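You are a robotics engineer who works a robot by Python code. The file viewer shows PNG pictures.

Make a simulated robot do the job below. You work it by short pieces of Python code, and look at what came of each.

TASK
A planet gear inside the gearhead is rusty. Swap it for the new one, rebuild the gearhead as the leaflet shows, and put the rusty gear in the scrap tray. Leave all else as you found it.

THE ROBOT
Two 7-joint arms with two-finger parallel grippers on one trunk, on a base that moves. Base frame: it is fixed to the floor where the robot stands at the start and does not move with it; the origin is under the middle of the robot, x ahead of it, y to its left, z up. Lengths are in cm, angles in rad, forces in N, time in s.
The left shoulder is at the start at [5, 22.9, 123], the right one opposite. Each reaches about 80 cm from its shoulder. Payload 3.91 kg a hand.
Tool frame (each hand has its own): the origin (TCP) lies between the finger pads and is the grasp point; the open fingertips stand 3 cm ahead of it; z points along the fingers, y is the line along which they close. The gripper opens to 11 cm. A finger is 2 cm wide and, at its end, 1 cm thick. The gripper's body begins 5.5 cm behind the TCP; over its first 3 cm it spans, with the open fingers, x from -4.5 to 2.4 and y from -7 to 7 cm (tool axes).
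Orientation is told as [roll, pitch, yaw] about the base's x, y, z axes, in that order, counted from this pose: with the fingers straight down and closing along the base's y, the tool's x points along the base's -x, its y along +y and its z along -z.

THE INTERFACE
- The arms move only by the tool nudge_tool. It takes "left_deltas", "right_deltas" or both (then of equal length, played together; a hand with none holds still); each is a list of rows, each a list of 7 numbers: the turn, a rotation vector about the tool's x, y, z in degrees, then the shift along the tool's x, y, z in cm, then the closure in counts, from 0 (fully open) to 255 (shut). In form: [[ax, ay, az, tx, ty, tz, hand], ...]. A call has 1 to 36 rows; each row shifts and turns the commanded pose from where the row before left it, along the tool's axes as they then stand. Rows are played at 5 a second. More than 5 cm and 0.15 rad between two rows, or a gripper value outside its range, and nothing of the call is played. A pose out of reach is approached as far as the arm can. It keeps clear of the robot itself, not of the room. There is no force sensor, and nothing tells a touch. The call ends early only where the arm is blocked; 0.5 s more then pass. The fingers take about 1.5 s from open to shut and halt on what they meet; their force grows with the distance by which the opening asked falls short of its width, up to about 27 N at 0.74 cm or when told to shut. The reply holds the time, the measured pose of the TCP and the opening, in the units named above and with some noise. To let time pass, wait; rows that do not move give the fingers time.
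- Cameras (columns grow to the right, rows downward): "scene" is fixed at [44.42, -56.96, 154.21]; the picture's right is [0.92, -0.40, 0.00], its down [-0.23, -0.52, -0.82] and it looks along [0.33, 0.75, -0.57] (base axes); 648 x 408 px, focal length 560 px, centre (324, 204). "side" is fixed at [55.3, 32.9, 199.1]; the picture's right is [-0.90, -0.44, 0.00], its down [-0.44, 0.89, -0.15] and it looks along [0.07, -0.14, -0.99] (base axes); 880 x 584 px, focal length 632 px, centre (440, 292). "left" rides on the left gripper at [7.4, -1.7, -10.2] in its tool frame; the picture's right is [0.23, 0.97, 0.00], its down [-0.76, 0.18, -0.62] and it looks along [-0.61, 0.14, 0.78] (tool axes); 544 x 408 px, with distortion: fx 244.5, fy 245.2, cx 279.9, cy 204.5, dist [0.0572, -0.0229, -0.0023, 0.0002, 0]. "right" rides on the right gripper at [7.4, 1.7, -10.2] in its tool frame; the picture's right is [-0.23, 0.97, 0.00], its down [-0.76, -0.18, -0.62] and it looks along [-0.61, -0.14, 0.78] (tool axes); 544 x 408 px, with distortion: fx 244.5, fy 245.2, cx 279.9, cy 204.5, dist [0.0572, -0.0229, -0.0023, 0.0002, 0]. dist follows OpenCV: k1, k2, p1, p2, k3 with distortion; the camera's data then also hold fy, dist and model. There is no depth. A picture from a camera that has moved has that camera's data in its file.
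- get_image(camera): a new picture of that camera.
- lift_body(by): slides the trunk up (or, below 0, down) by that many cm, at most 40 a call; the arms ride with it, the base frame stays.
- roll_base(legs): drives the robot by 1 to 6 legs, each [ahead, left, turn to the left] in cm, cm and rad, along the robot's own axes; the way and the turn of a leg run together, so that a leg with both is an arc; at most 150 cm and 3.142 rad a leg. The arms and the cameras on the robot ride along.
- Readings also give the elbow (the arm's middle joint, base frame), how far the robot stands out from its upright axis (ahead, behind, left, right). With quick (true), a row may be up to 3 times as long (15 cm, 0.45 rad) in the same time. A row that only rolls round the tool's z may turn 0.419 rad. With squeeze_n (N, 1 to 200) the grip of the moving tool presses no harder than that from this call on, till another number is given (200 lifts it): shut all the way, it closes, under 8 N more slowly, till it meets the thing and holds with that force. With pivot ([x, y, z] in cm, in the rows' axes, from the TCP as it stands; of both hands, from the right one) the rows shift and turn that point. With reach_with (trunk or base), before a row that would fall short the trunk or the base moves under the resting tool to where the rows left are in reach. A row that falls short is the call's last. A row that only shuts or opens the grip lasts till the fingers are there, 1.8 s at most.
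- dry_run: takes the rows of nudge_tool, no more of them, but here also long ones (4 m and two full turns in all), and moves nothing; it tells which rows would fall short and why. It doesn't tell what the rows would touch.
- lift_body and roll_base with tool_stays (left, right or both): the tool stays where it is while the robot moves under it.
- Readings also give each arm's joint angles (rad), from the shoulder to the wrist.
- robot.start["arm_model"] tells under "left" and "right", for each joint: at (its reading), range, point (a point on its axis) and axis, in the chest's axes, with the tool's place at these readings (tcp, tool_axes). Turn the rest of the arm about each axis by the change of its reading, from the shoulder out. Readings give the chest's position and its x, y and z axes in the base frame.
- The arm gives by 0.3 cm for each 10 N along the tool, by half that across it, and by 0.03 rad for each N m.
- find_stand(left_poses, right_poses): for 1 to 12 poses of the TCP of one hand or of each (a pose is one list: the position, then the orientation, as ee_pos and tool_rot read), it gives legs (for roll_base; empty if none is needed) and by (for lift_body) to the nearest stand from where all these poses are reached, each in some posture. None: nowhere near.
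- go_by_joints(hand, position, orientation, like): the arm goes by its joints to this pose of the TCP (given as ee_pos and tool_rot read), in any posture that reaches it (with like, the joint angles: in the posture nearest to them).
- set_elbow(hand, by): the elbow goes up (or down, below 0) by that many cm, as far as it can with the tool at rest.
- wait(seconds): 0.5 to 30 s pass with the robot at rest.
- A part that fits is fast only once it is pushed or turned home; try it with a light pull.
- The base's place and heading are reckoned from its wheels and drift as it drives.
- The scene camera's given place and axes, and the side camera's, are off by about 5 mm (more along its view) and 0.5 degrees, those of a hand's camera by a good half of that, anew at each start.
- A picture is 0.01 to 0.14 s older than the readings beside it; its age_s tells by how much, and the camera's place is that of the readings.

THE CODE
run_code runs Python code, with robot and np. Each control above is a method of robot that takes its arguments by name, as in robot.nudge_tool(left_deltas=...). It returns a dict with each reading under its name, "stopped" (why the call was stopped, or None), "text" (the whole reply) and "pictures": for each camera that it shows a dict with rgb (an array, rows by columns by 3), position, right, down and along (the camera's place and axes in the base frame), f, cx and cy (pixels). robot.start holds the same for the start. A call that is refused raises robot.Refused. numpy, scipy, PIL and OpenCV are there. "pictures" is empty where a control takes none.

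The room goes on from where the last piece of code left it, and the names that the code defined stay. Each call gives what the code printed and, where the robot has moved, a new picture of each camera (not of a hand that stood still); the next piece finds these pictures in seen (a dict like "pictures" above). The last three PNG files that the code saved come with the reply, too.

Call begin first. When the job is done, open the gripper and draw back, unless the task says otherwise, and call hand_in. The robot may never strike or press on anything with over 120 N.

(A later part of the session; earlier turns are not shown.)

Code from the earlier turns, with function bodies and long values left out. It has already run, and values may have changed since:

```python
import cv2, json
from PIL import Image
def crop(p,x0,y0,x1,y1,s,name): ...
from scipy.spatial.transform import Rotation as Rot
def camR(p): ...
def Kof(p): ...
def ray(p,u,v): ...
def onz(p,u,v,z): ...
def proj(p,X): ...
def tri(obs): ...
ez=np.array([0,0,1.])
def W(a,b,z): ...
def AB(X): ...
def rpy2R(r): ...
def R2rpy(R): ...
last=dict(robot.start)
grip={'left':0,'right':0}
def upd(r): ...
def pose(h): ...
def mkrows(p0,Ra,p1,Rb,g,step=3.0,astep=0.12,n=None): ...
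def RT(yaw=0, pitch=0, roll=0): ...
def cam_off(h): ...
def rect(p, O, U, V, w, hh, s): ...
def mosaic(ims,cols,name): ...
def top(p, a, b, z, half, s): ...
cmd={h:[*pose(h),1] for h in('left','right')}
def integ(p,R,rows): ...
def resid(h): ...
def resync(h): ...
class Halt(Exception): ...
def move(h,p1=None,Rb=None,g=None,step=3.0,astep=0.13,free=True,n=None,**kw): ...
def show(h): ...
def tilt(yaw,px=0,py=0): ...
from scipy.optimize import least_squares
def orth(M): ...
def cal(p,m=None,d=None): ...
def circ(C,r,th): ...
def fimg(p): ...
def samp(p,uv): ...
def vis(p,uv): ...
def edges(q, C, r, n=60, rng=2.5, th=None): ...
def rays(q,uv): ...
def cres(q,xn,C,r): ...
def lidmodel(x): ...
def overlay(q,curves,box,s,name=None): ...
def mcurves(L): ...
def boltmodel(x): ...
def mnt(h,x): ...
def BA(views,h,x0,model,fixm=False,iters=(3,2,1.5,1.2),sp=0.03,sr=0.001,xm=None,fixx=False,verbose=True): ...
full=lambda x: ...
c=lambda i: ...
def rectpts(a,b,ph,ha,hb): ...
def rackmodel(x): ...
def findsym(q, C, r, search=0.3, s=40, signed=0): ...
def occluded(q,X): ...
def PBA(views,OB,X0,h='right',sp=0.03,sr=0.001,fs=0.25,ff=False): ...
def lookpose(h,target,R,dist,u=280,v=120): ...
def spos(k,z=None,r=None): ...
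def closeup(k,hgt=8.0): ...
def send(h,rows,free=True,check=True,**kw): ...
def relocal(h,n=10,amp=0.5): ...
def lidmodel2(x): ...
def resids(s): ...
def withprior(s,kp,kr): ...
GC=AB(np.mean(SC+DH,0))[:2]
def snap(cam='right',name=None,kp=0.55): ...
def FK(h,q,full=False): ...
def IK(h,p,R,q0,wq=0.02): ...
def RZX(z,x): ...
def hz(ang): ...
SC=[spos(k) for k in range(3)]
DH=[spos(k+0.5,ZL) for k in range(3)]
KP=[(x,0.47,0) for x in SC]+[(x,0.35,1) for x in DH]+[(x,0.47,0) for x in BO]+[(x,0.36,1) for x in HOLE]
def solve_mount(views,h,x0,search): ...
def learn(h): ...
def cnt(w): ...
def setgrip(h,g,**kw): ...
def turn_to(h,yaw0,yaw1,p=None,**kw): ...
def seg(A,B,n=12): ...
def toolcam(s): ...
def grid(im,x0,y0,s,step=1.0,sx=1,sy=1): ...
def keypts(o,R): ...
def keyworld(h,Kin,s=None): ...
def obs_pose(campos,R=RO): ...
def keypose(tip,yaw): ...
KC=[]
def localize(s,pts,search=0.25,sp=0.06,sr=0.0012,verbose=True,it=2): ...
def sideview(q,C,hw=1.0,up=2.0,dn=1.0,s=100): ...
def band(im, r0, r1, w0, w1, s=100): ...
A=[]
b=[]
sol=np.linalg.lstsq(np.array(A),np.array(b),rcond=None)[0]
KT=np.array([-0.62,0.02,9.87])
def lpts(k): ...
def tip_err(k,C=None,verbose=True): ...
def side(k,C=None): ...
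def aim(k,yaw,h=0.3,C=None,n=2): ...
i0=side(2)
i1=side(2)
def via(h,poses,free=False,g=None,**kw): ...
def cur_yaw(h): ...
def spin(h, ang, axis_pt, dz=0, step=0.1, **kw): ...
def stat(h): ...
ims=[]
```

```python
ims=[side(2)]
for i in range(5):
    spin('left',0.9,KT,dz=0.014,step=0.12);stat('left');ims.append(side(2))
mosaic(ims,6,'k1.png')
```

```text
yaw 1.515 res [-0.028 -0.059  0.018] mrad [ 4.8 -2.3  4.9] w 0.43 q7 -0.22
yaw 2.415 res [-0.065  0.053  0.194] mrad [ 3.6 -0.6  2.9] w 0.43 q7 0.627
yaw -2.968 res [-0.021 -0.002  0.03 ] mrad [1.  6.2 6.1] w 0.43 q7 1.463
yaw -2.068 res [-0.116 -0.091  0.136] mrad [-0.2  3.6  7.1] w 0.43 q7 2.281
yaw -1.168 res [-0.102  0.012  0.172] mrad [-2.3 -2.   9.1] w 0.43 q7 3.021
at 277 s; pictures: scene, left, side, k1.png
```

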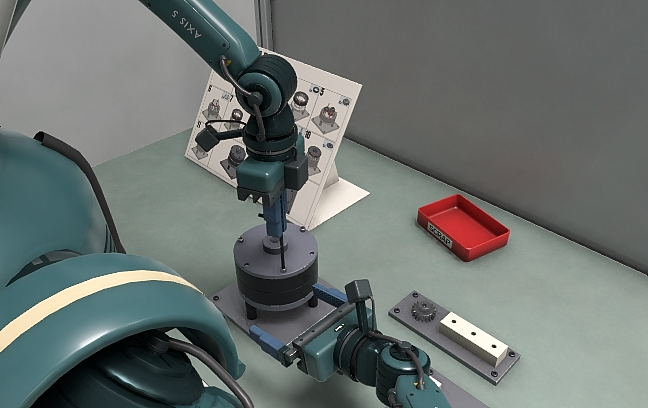

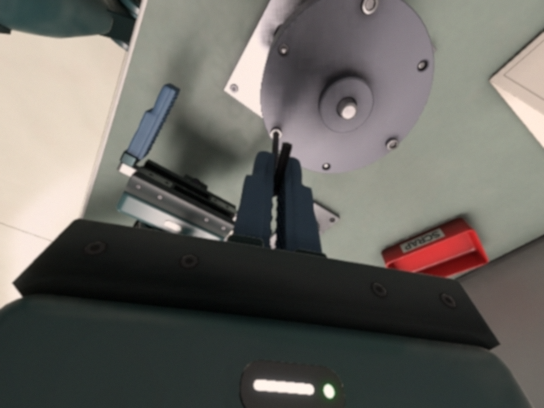

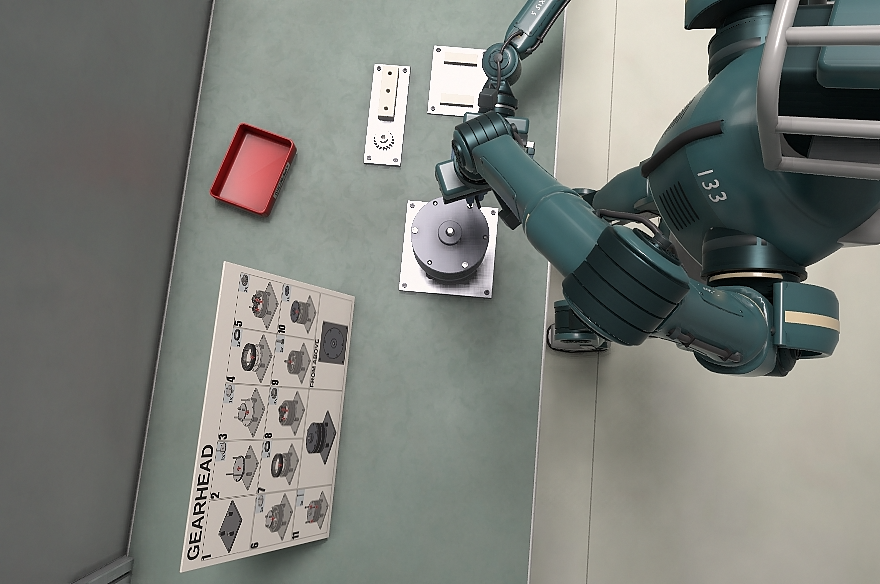

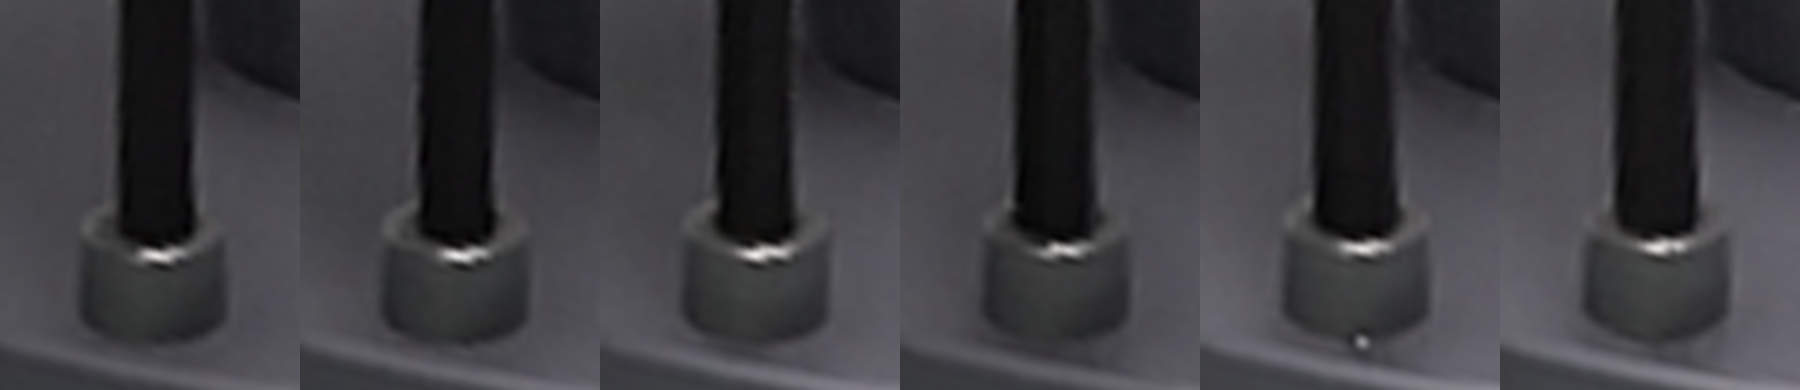

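```python
yawL=5.115
rise={0:0.,1:0.,2:(5.115-0.055)/2/np.pi*0.1}
phase={0:0.055,1:0.055,2:5.115-0.04}     # hand yaw at which the key fits
def swing(tip,y1,step=0.14):
    global yawL
    p,R=cmd['left'][:2];c=p+R@KT;n=max(1,int(np.ceil(abs(y1-yawL)/step)),int(np.ceil(np.linalg.norm(tip-c)/2.5)))
    via('left',[keypose(c+(tip-c)*i/n,yawL+(y1-yawL)*i/n) for i in range(1,n+1)],free=True);yawL=y1
def seat(k,y,press=0.42,corr=True):
    C=SC[k]+ez*rise[k];swing(C+ez*0.45,y)
    e,_=tip_err(k,C,False);e0=e.copy();e[2]=0
    if np.linalg.norm(e)>0.25: raise Halt(f'aim off {e}')
    c=cmd['left'][0]+cmd['left'][1]@KT
    move('left',cmd['left'][0]-(0.6*e if corr else 0)-ez*(0.45+press),free=False,n=4)
    e1,_=tip_err(k,C,False);print(' seat: aim',AB(e0),'in',AB(e1))
def stroke(k,y1,step=0.14):
    global yawL
    d=y1-yawL;spin('left',d,KT,dz=d/2/np.pi*0.1,step=step);yawL=y1;rise[k]+=d/2/np.pi*0.1;phase[k]=y1-0.04*np.sign(d);stat('left')
def unseat(back=0.04,h=1.3):
    global yawL
    spin('left',-back,KT);yawL-=back;move('left',cmd['left'][0]+ez*h,free=False,n=3)
def fit_yaw(k,lo): return lo+(phase[k]-lo)%(np.pi/3)
def headview(k):
    sr=snap('right');im,u=sideview(cal(sr),SC[k],0.9,1.8,1.0,120);return grid(im,-0.9,1.8,120,0.5,1,-1)
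unseat();HV=[headview(2)]
for i in range(4):
    seat(2,fit_yaw(2,-0.85));stroke(2,4.5);unseat();HV.append(headview(2));print(rise[2])
mosaic(HV,5,'k1.png')
```

```text
seat: aim [-0.049  0.079  0.514] in [ 0.005 -0.001 -0.221]
yaw -1.783 res [-0.142 -0.003  0.031] mrad [ 1.5 -4.2  3.7] w 0.43 q7 2.56
0.15471432531004842
 seat: aim [-0.158  0.151  0.488] in [-0.081  0.169 -0.055]
yaw -1.783 res [-0.184  0.005  0.416] mrad [  5.7 -10.2   8.8] w 0.43 q7 2.608
0.23868427841574935
Traceback (most recent call last):
  File "code47", line 27, in <module>
    seat(2,fit_yaw(2,-0.85));stroke(2,4.5);unseat();HV.append(headview(2));print(rise[2])
    ~~~~^^^^^^^^^^^^^^^^^^^^
  File "code47", line 12, in seat
    if np.linalg.norm(e)>0.25: raise Halt(f'aim off {e}')
                               ^^^^^^^^^^^^^^^^^^^^^^^^^^
Halt: aim off [-0.259  0.055  0.   ]
at 324 s; pictures: scene, left, side
```

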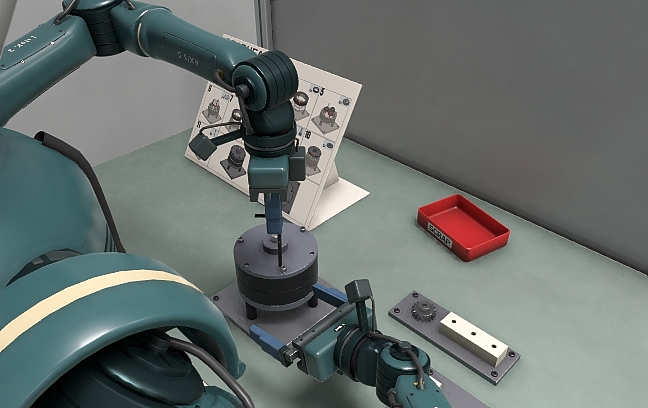

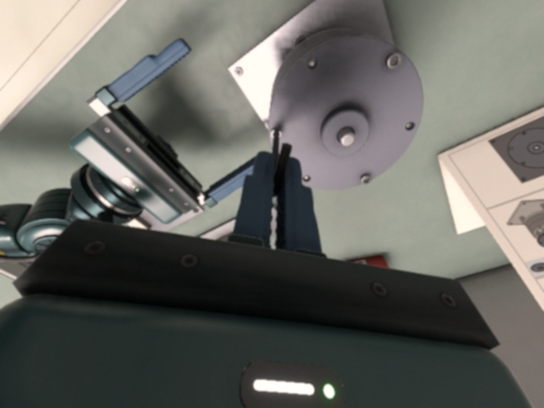

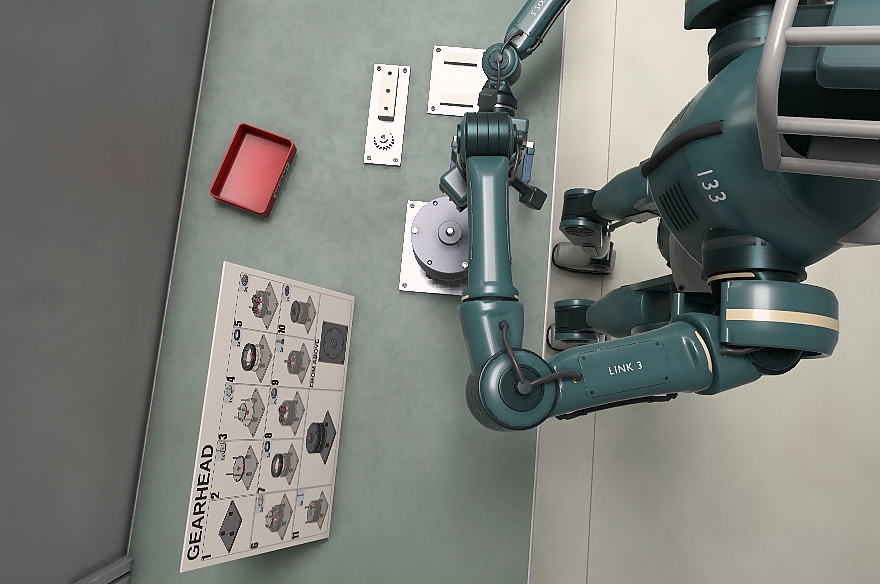

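```python
HV.append(headview(2));mosaic(HV,5,'k1.png');stat('left')
move('left',cmd['left'][0]+ez*1.0,free=False)
for i in range(3):
    for d in(5.2,-5.2):
        spin('left',d,KT,step=0.14);stat('left');c=cmd['left'][0]+cmd['left'][1]@KT;tip_err(2,c)
```

```text
yaw -0.775 res [-0.154  0.084 -0.017] mrad [ 5.2  0.1 10.1] w 0.43 q7 -2.449
yaw -1.858 res [-0.425  0.133 -0.237] mrad [ 0.2 -1.8  9.3] w 0.43 q7 2.505
tip by left cam [-0.222  0.151 -0.062]
yaw -0.775 res [-0.177  0.19  -0.197] mrad [ 3.1  0.8 15.1] w 0.43 q7 -2.447
tip by left cam [-0.171  0.221 -0.04 ]
yaw -1.858 res [-0.341  0.154 -0.147] mrad [-0.5 -0.6  9.3] w 0.43 q7 2.513
tip by left cam [-0.284  0.199 -0.051]
yaw -0.775 res [-0.277  0.154 -0.077] mrad [-0.5  1.4 12.1] w 0.43 q7 -2.449
tip by left cam [-0.214  0.195 -0.078]
yaw -1.858 res [-0.348  0.082  0.063] mrad [0.9 4.2 8.3] w 0.43 q7 2.532
tip by left cam [-0.299  0.151 -0.023]
yaw -0.775 res [-0.153  0.223 -0.187] mrad [ 0.2  2.1 10.1] w 0.43 q7 -2.45
tip by left cam [-0.208  0.22  -0.095]
at 375 s; pictures: scene, left, side, k1.png
```

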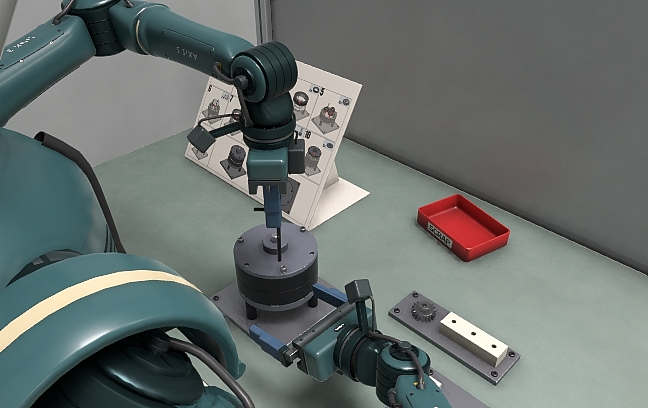

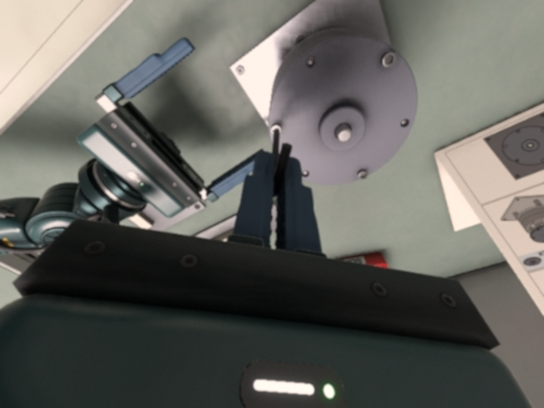

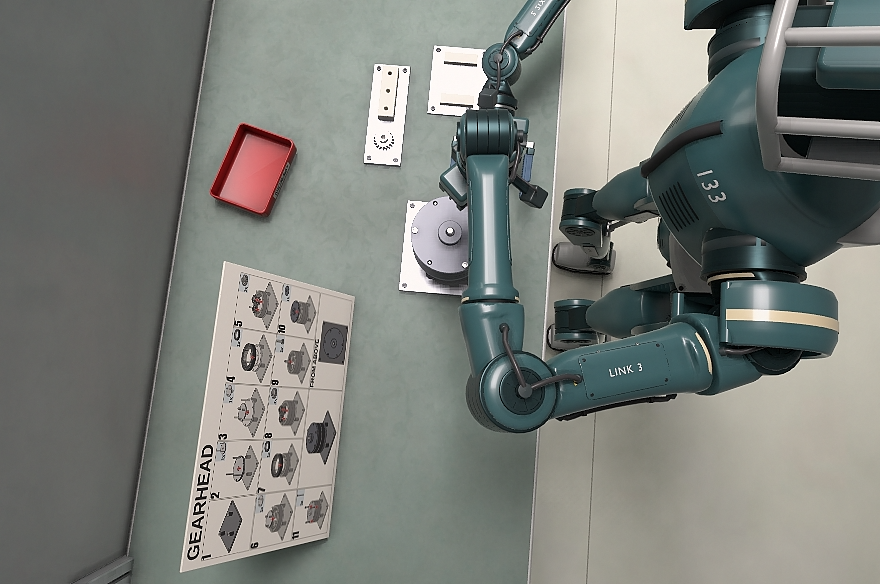

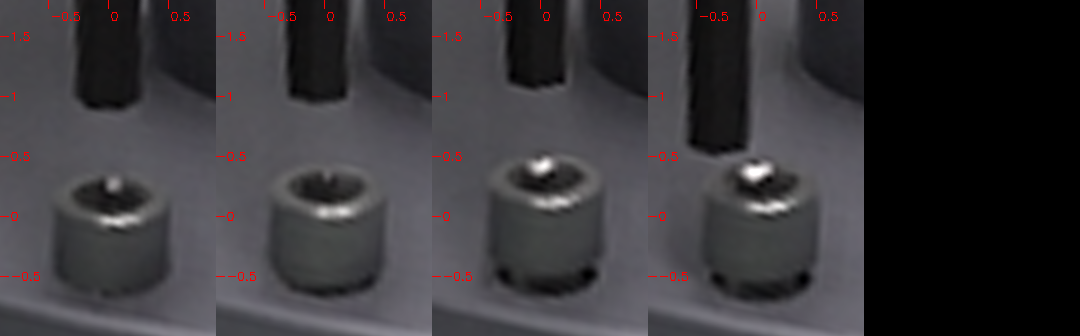

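```python
stat('right');print(last['robot x, y, heading'],last['chest position'])
def recal(h,pts,kp=0.85,kr=0.6,verbose=False):
    s=snap(h,kp=0.9);p,R=localize(s,pts,verbose=verbose);c=cmd[h];dp=p-c[0];dr=Rot.from_matrix(R@c[1].T).as_rotvec()
    c[0]=c[0]+kp*dp;c[1]=Rot.from_rotvec(kr*dr).as_matrix()@c[1];return p,R,s
def lpts(k): return [(SC[j]+ez*rise[j],0.47,0) for j in range(3) if j!=k and rise[j] is not None]+[(x,0.35,1) for x in DH]
def swing(tip,y1,step=0.14):
    global yawL
    p,R=cmd['left'][:2];c=p+R@KT;n=max(1,int(np.ceil(abs(y1-yawL)/step)),int(np.ceil(np.linalg.norm(tip-c)/2.5)))
    via('left',[keypose(c+(tip-c)*i/n,yawL+(y1-yawL)*i/n) for i in range(1,n+1)],free=False);yawL=y1
def seat(k,y,press=0.42):
    C=SC[k]+ez*rise[k];swing(C+ez*1.4,y);es=[]
    for h in(0.9,0.35,0.25,0.35,0.25):
        p,R,_=recal('left',lpts(k),kp=0.85 if not es else 0.6);e=p+R@KT-C;es.append(np.round(AB(e),2))
        if len(es)>2 and np.linalg.norm(e[:2])<0.055: break
        move('left',*keypose(C+ez*h,y),free=False)
    if np.linalg.norm(e[:2])>0.15: raise Halt(f'aim off {es}')
    move('left',*keypose(C-ez*press,y),free=False,n=3)
    e1,_=tip_err(k,C,False);print(' seat: aim',*es,'in',AB(e1));return e1[2]
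yawL=cur_yaw('left');print(yawL)
HV=[headview(2)]
for i in range(3):
    seat(2,fit_yaw(2,-0.85));stroke(2,4.5);unseat();HV.append(headview(2));print(rise[2])
mosaic(HV,5,'k1.png')
```

```text
yaw -1.572 res [-0.047 -0.213 -0.107] mrad [-2.1  2.5 -3.4] w 11.0 q7 -1.792
[28.44, -12.12, 0.387] [28.51, -12.3, 122.95]
-0.7751093266356395
 seat: aim [-0.25  0.21  1.31] [-0.08  0.01  0.94] [0.05 0.   0.34] in [ 0.081  0.02  -0.053]
yaw -1.783 res [ 0.039 -0.07   0.307] mrad [0.  0.  2.2] w 0.43 q7 2.648
0.3226542315214503
 seat: aim [0.05 0.01 1.21] [-0.05 -0.    0.81] [-0.08 -0.02  0.35] [ 0.08 -0.01  0.26] [0.05 0.01 0.27] in [ 0.085  0.001 -0.151]
yaw -1.783 res [-0.024 -0.013  0.293] mrad [-2.4 -1.5  2.2] w 0.43 q7 2.697
0.4066241846271512
 seat: aim [-0.06  0.02  1.2 ] [-0.02  0.05  0.83] [-0.02 -0.02  0.35] in [ 0.045  0.078 -0.139]
yaw -1.783 res [0.087 0.104 0.399] mrad [ 4.3 -4.  -0.8] w 0.43 q7 2.724
0.49059413773285215
at 430 s; pictures: scene, left, side, k1.png
```

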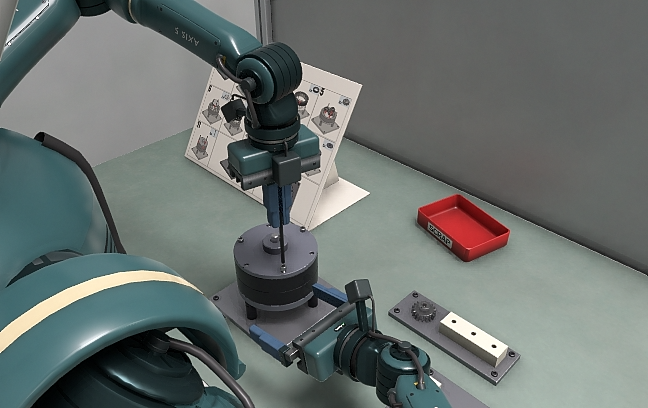

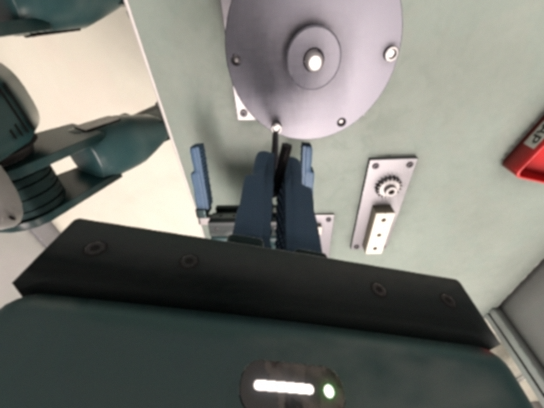

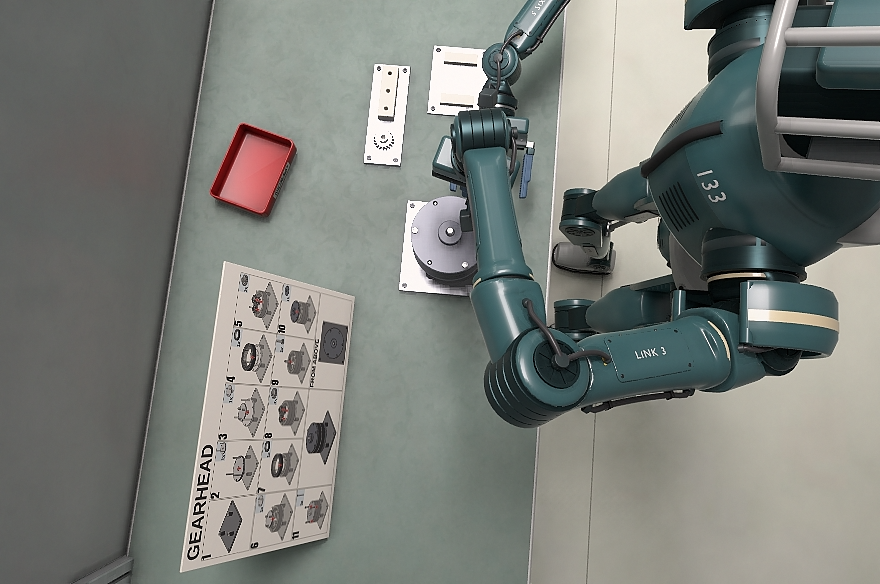

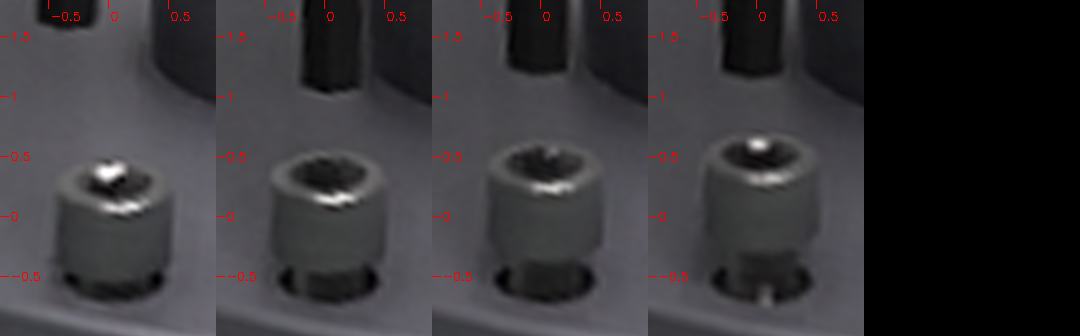

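```python
def headz(k,show_im=None):
    # height of the head's lower edge above its place on the lid, from the side picture
    sr=snap('right');im,u=sideview(cal(sr),SC[k],0.9,1.8,1.0,120);return im
def shift_between(a,b,box,rng=(-22,12)):
    y0,y1,x0,x1=box;t=a[y0:y1,x0:x1];S_=b[max(0,y0+rng[0]):y1+rng[1],x0-12:x1+12];m=cv2.matchTemplate(S_,t,cv2.TM_CCOEFF_NORMED);iy,ix=np.unravel_index(m.argmax(),m.shape);return -(iy+max(0,y0+rng[0])-y0)/120,m.max()
HV=[headview(2)]
for i in range(4):
    seat(2,fit_yaw(2,-0.85),press=0.3);stroke(2,4.5);unseat();HV.append(headview(2));print(rise[2])
mosaic(HV,5,'k1.png')
```

```text
seat: aim [-0.   -0.08  1.21] [ 0.03 -0.01  0.88] [-0.03  0.04  0.27] in [-0.002  0.122 -0.157]
yaw -1.783 res [0.069 0.004 0.135] mrad [ 2.3 -3.6  2.2] w 0.43 q7 2.754
0.5745640908385531
 seat: aim [ 0.07 -0.11  1.27] [0.01 0.02 0.9 ] [0.04 0.04 0.34] in [-0.019  0.037 -0.163]
yaw -1.783 res [-0.061  0.055 -0.009] mrad [ 2.7 -1.6  9.2] w 0.43 q7 2.773
0.658534043944254
 seat: aim [-0.05  0.    1.35] [0.03 0.03 0.8 ] [-0.   -0.04  0.44] in [ 0.001  0.058 -0.238]
yaw -1.783 res [-0.097  0.048 -0.013] mrad [ 2.1 -4.5 11.2] w 0.43 q7 2.8
0.742503997049955
 seat: aim [-0.05 -0.04  1.29] [0.05 0.04 0.85] [-0.04  0.01  0.4 ] in [ 0.028 -0.017 -0.235]
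yaw -1.783 res [-0.018 -0.026 -0.106] mrad [3.2 5.5 4.2] w 0.43 q7 2.794
0.826473950155656
at 511 s; pictures: scene, left, side, k1.png
```

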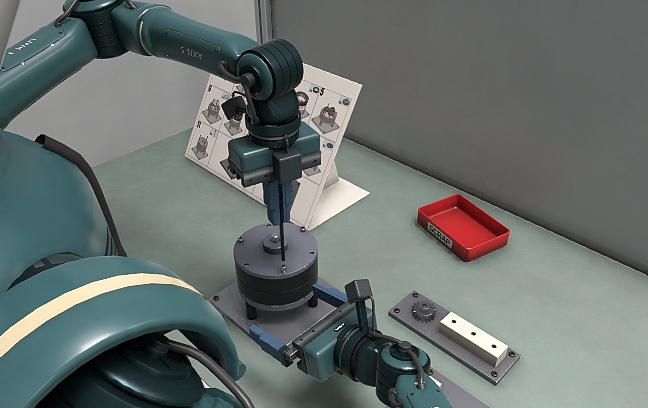

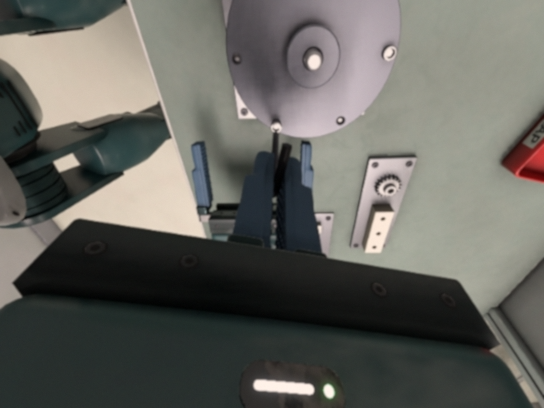

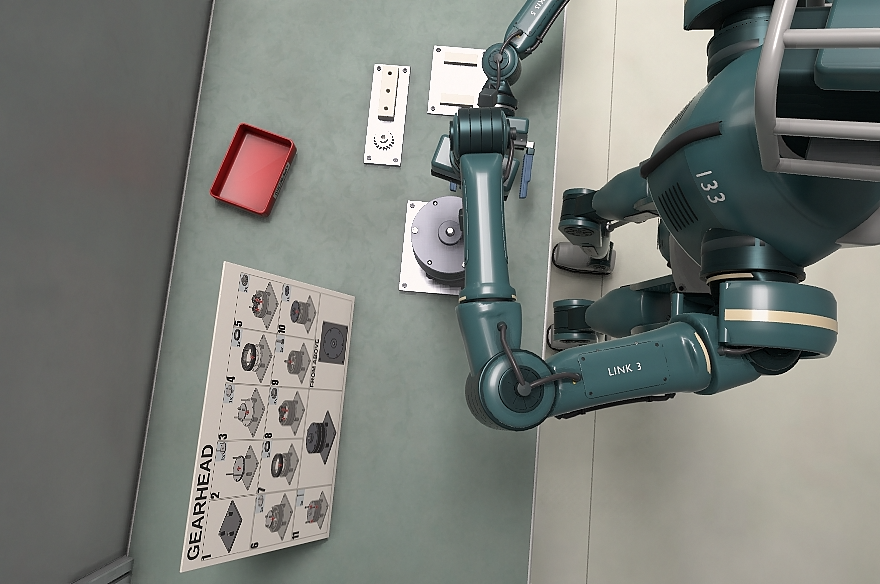

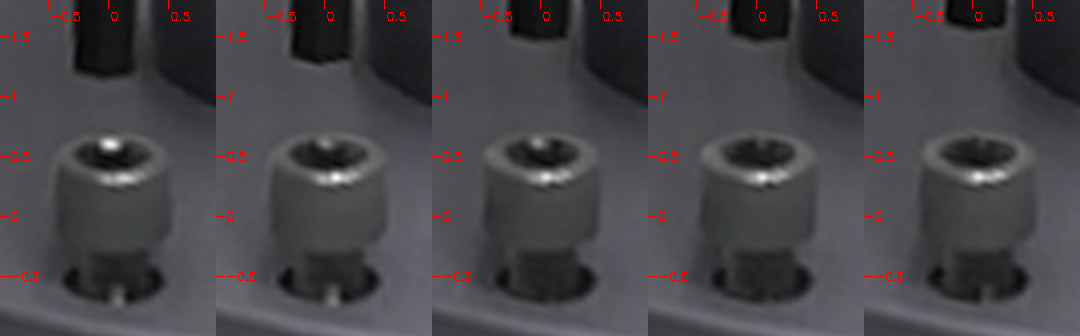

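```python
rise[2]=0.47
pit=np.radians(4);RO=RZX(W(0,np.cos(pit),-np.sin(pit)),ez);pO=obs_pose(W(61,-35.6,104),RO);print(AB(pO+RO@[0,0,3]))
move('right',pO,RO,free=False)
swing(SC[2]+ez*4,3.5);swing(SC[0]+ez*4,2.0)
HV=[headview(0)]
seat(0,fit_yaw(0,-0.9));HV.append(headview(0))
for i in range(6):
    spin('left',0.07,KT,step=0.04);yawL+=0.07;stat('left')
rise[0]+=0.42/2/np.pi*0.1
stroke(0,4.5);unseat();HV.append(headview(0))
mosaic(HV,5,'k1.png')
```

```text
[ 59.326 -22.868  95.34 ]
 seat: aim [-0.06  0.02  1.15] [-0.01 -0.01  0.84] [-0.01 -0.01  0.37] in [-0.087  0.022 -0.306]
yaw 0.125 res [-0.1    0.059  0.07 ] mrad [-4.3  2.5 -1. ] w 0.43 q7 -1.866
yaw 0.195 res [0.02  0.073 0.14 ] mrad [-2.1  5.7 -1. ] w 0.43 q7 -1.799
yaw 0.265 res [-0.006  0.078  0.14 ] mrad [-2.7  2.4 -1. ] w 0.43 q7 -1.728
yaw 0.335 res [-0.008 -0.069  0.12 ] mrad [-6.3 -0.1 -4. ] w 0.43 q7 -1.656
yaw 0.405 res [ 0.011 -0.075  0.12 ] mrad [-4.3  2.5  1. ] w 0.43 q7 -1.587
yaw 0.475 res [-0.087 -0.016  0.   ] mrad [-4.5  2.2  2. ] w 0.43 q7 -1.515
yaw -1.783 res [0.072 0.128 0.056] mrad [-2.4 -1.5  3.2] w 0.43 q7 2.475
at 533 s; pictures: scene, right, left, side, k1.png
```

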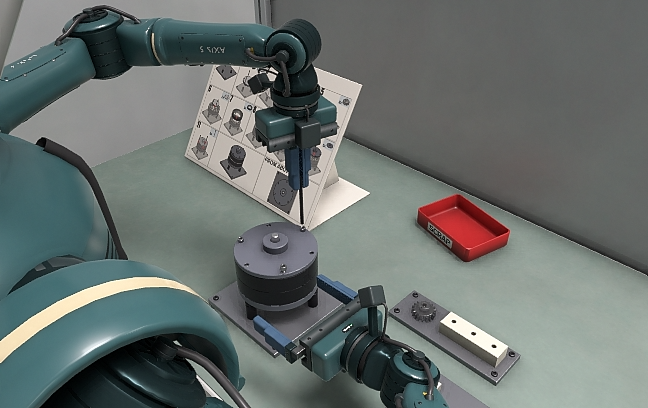

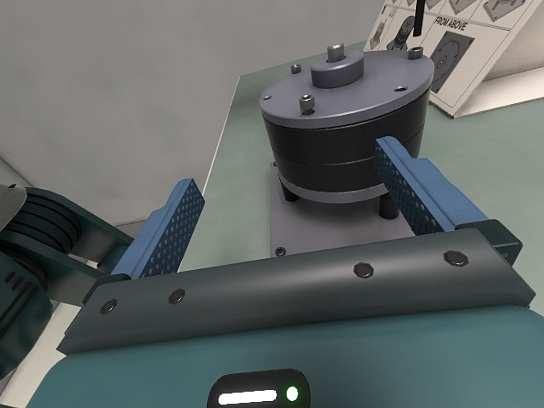

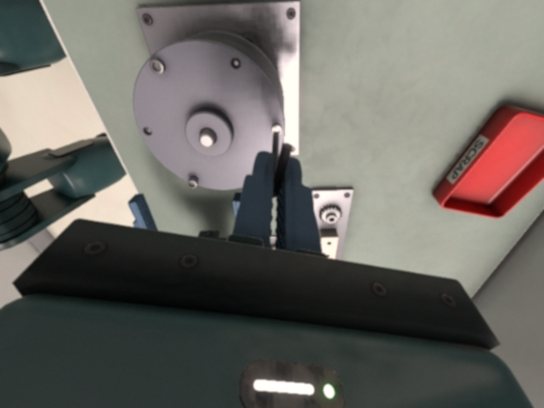

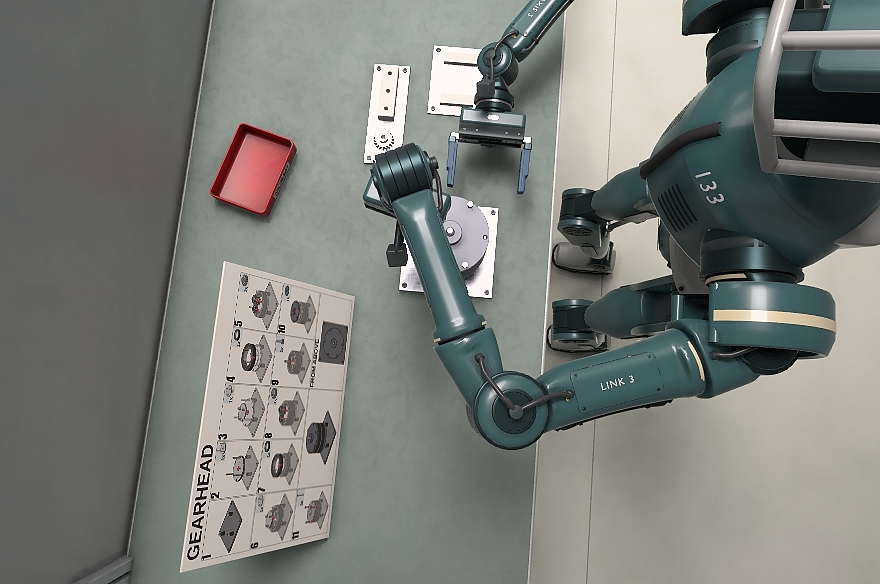

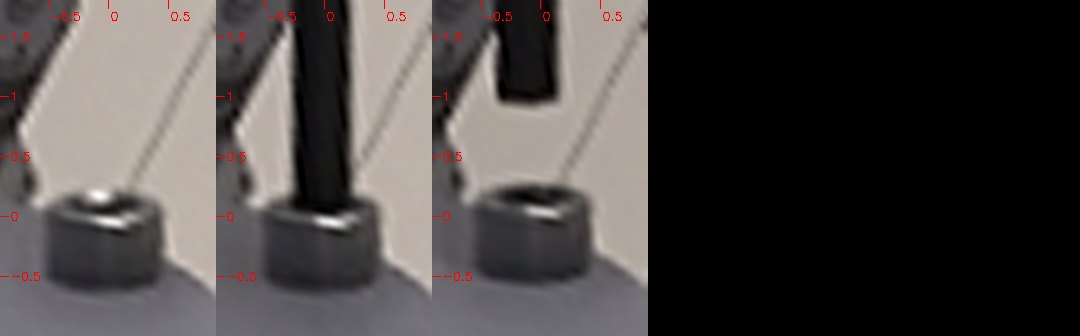

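```python
HV=[headview(0)]
for i in range(6):
    seat(0,fit_yaw(0,-0.85),press=0.4);stroke(0,4.5);rise[0]=min(rise[0],0.47);unseat();HV.append(headview(0))
mosaic(HV,7,'k1.png')
```

```text
seat: aim [-0.03  0.12  1.1 ] [-0.   -0.    0.84] [ 0.01 -0.02  0.32] in [-0.035 -0.104 -0.076]
yaw -1.783 res [-0.001 -0.058  0.095] mrad [12.6  1.4  5.2] w 0.43 q7 2.484
 seat: aim [-0.02 -0.03  1.29] [-0.   -0.02  0.82] [-0.12  0.01  0.32] [0.02 0.   0.32] in [-0.043  0.077 -0.371]
yaw -1.783 res [ 0.042 -0.032  0.131] mrad [-0.1 -5.1  8.2] w 0.43 q7 2.485
 seat: aim [ 0.03 -0.02  1.14] [-0.03  0.03  0.91] [-0.03 -0.02  0.31] in [-0.031  0.04  -0.163]
yaw -1.783 res [ 0.127  0.074 -0.033] mrad [ 1.5 -2.4  8.2] w 0.43 q7 2.48
 seat: aim [0.04 0.   1.22] [ 0.   -0.05  0.85] [0.04 0.04 0.3 ] in [-0.056  0.072 -0.396]
yaw -1.783 res [-0.056 -0.09   0.093] mrad [ 3.5 -2.8 10.2] w 0.43 q7 2.487
 seat: aim [-0.03 -0.05  1.15] [-0.02  0.04  0.92] [0.02 0.04 0.32] in [ 0.007 -0.084 -0.135]
yaw -1.783 res [-0.103  0.036 -0.021] mrad [ 2.4  1.5 10.2] w 0.43 q7 2.485
 seat: aim [ 0.04 -0.1   1.24] [-0.08  0.01  0.82] [-0.02 -0.01  0.32] in [-0.07  0.08 -0.36]
yaw -1.783 res [ 0.002  0.059 -0.044] mrad [-1.   0.2  3.2] w 0.43 q7 2.477
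at 655 s; pictures: scene, left, side, k1.png
```

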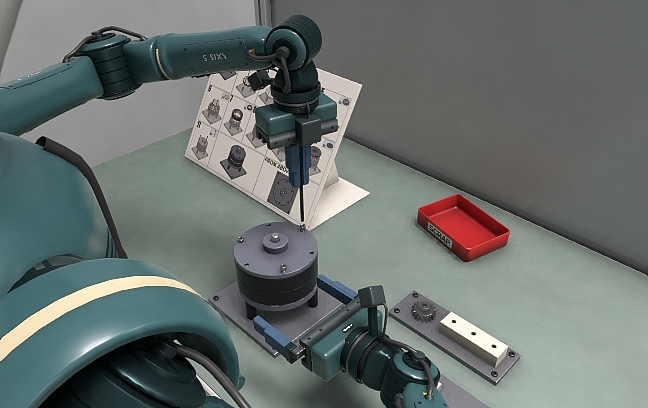

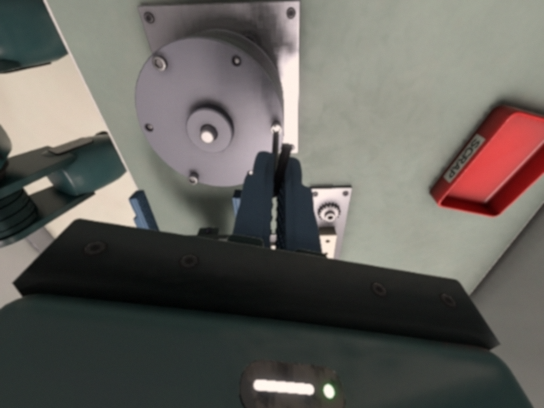

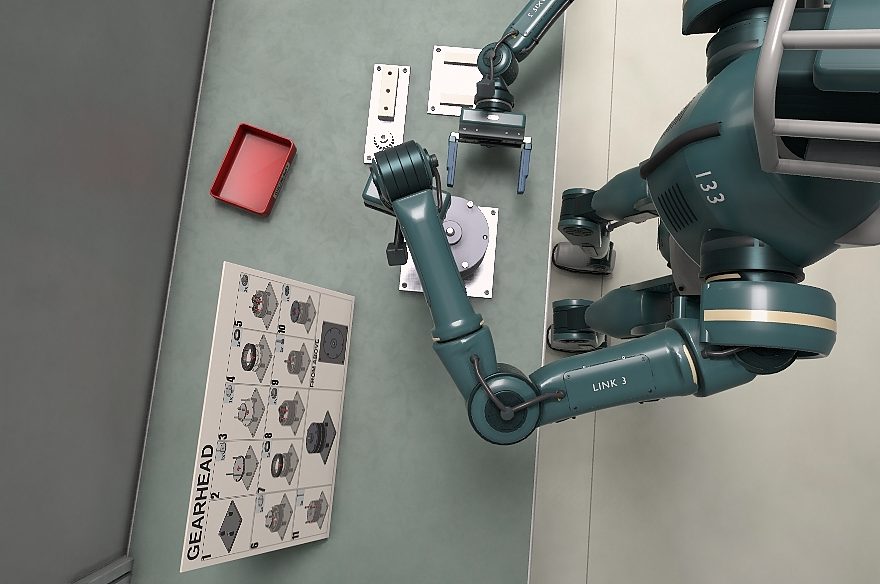

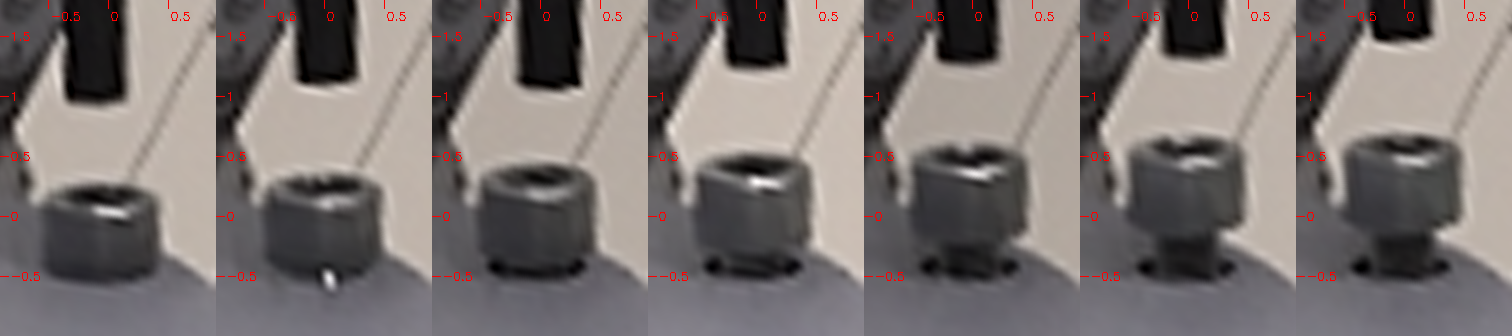

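```python
rise[0]=0.48;rise[2]=0.48
swing(SC[0]+ez*4.5,3.5);swing(SC[1]+ez*4.5,2.0)
HV=[headview(1)]
for i in range(7):
    seat(1,fit_yaw(1,-0.85),press=0.4);stroke(1,4.5,step=0.14);rise[1]=min(rise[1],0.48);unseat();HV.append(headview(1))
mosaic(HV,8,'k1.png')
```

```text
seat: aim [-0.04 -0.    1.36] [-0.03  0.02  0.89] [-0.01 -0.02  0.4 ] in [ 0.097 -0.091 -0.094]
yaw -1.783 res [-0.003  0.163 -0.021] mrad [ 2.6 -6.7  1.2] w 0.43 q7 2.66
 seat: aim [ 0.1  -0.04  1.15] [-0.02  0.02  0.84] [-0.03  0.05  0.3 ] [ 0.02 -0.    0.36] in [ 0.084 -0.092 -0.158]
yaw -1.783 res [0.018 0.08  0.105] mrad [ 2.  -0.4  2.2] w 0.43 q7 2.66
 seat: aim [-0.03 -0.07  1.2 ] [ 0.06 -0.01  0.82] [-0.01 -0.04  0.41] in [-0.041  0.054 -0.399]
yaw -1.783 res [0.096 0.114 0.131] mrad [2.6 2.5 4.2] w 0.43 q7 2.66
 seat: aim [0.   0.01 1.12] [-0.01 -0.01  0.9 ] [0.02 0.05 0.33] [ 0.09 -0.    0.23] [-0.11  0.02  0.42] in [-0.022  0.023 -0.444]
yaw -1.783 res [-0.015  0.05  -0.113] mrad [5.3 0.9 6.2] w 0.43 q7 2.663
 seat: aim [ 0.06 -0.01  1.12] [ 0.07 -0.03  0.85] [-0.05  0.    0.41] in [-0.049  0.025 -0.377]
yaw -1.783 res [-0.102 -0.088  0.133] mrad [ 5.  -5.2  9.2] w 0.43 q7 2.67
 seat: aim [ 0.04 -0.    1.17] [-0.01 -0.04  0.87] [ 0.02 -0.05  0.26] in [-0.04   0.034 -0.324]
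yaw -1.783 res [-0.109 -0.107  0.009] mrad [9.2 0.1 3.2] w 0.43 q7 2.669
 seat: aim [-0.02 -0.04  1.25] [-0.02  0.02  0.72] [0.02 0.03 0.38] in [-0.021  0.004 -0.367]
yaw -1.783 res [-0.023  0.085  0.026] mrad [ 3.9 -0.8  5.2] w 0.43 q7 2.665
at 797 s; pictures: scene, left, side, k1.png
```

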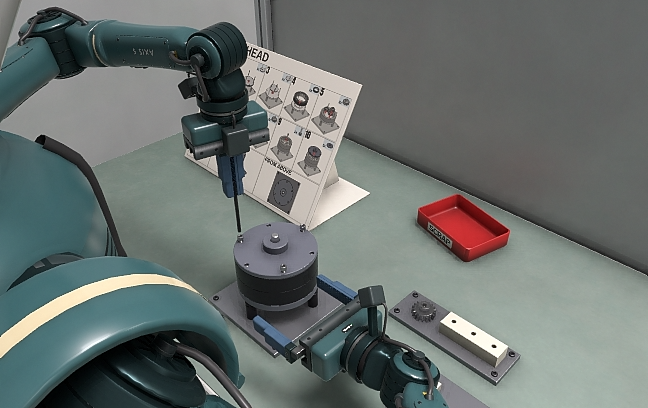

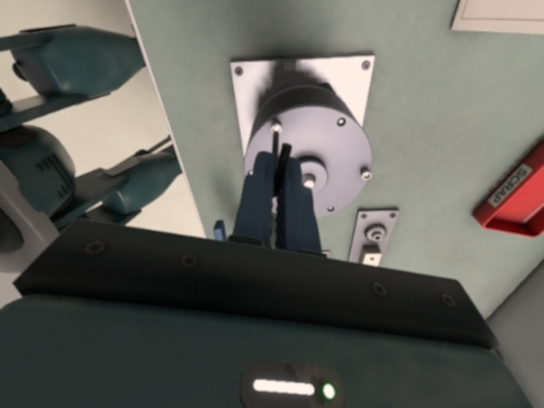

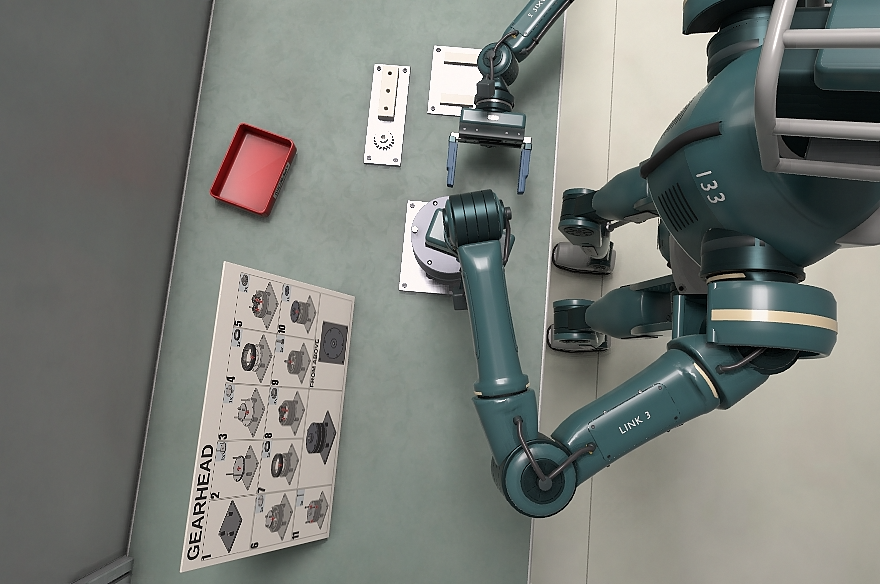

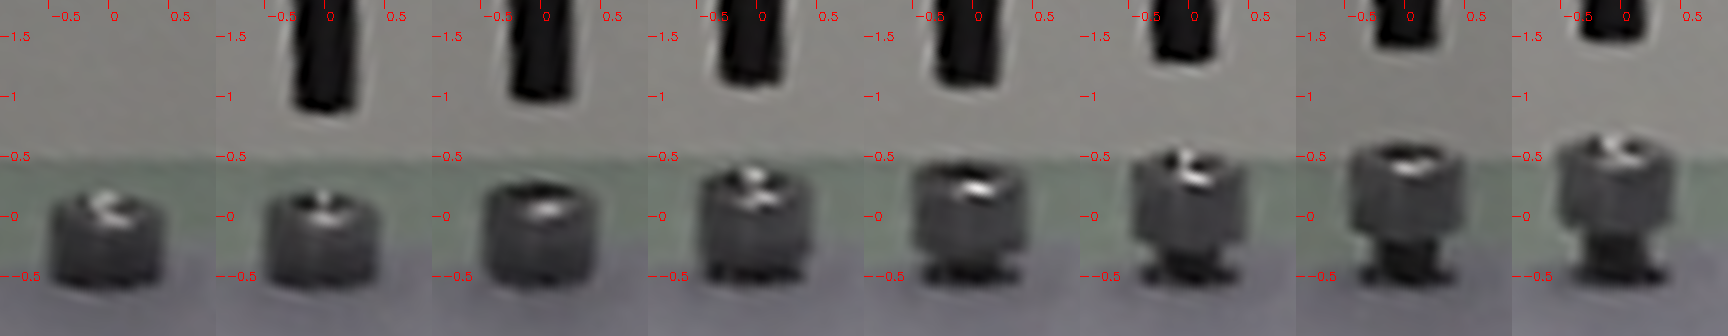

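```python
HV=[headview(1)]
seat(1,fit_yaw(1,-0.85),press=0.4);stroke(1,4.5);rise[1]=0.48;unseat();HV.append(headview(1))
mosaic(HV,2,'k1.png')
swing(SC[1]+ez*5,3.5);swing(W(58,14,103),0.0)
move('right',cmd['right'][0]+W(0,-5,6),free=False)
resync('right');move('right',W(60,-30,108),RT(-1.57),free=False);relocal('right',8)
move('right',W(*GC,107),RT(-1.57));s=snap()
Image.fromarray(top(cal(s),*GC,98.1,7.5,60)).save('k2.png')
localize(s,[(x,0.35,1) for x in DH]+[(x+ez*0.48,0.47,0) for x in SC]);
```

```text
seat: aim [-0.01 -0.01  1.24] [-0.09 -0.03  1.02] [0.03 0.05 0.33] in [ 0.005 -0.002 -0.336]
yaw -1.783 res [ 0.09  -0.12  -0.004] mrad [-1.3  3.3  8.2] w 0.43 q7 2.663
relocal [-0.075 -0.046  0.084] [0.079 0.068 0.074] [-0.641  1.465 -0.763]
loc [ 0.025  0.041 -0.037] [-0.048  0.012  0.284] [1.3 0.5 0.3 0.4 0.3 0.3]
at 836 s; pictures: scene, right, left, side, k1.png, k2.png
```

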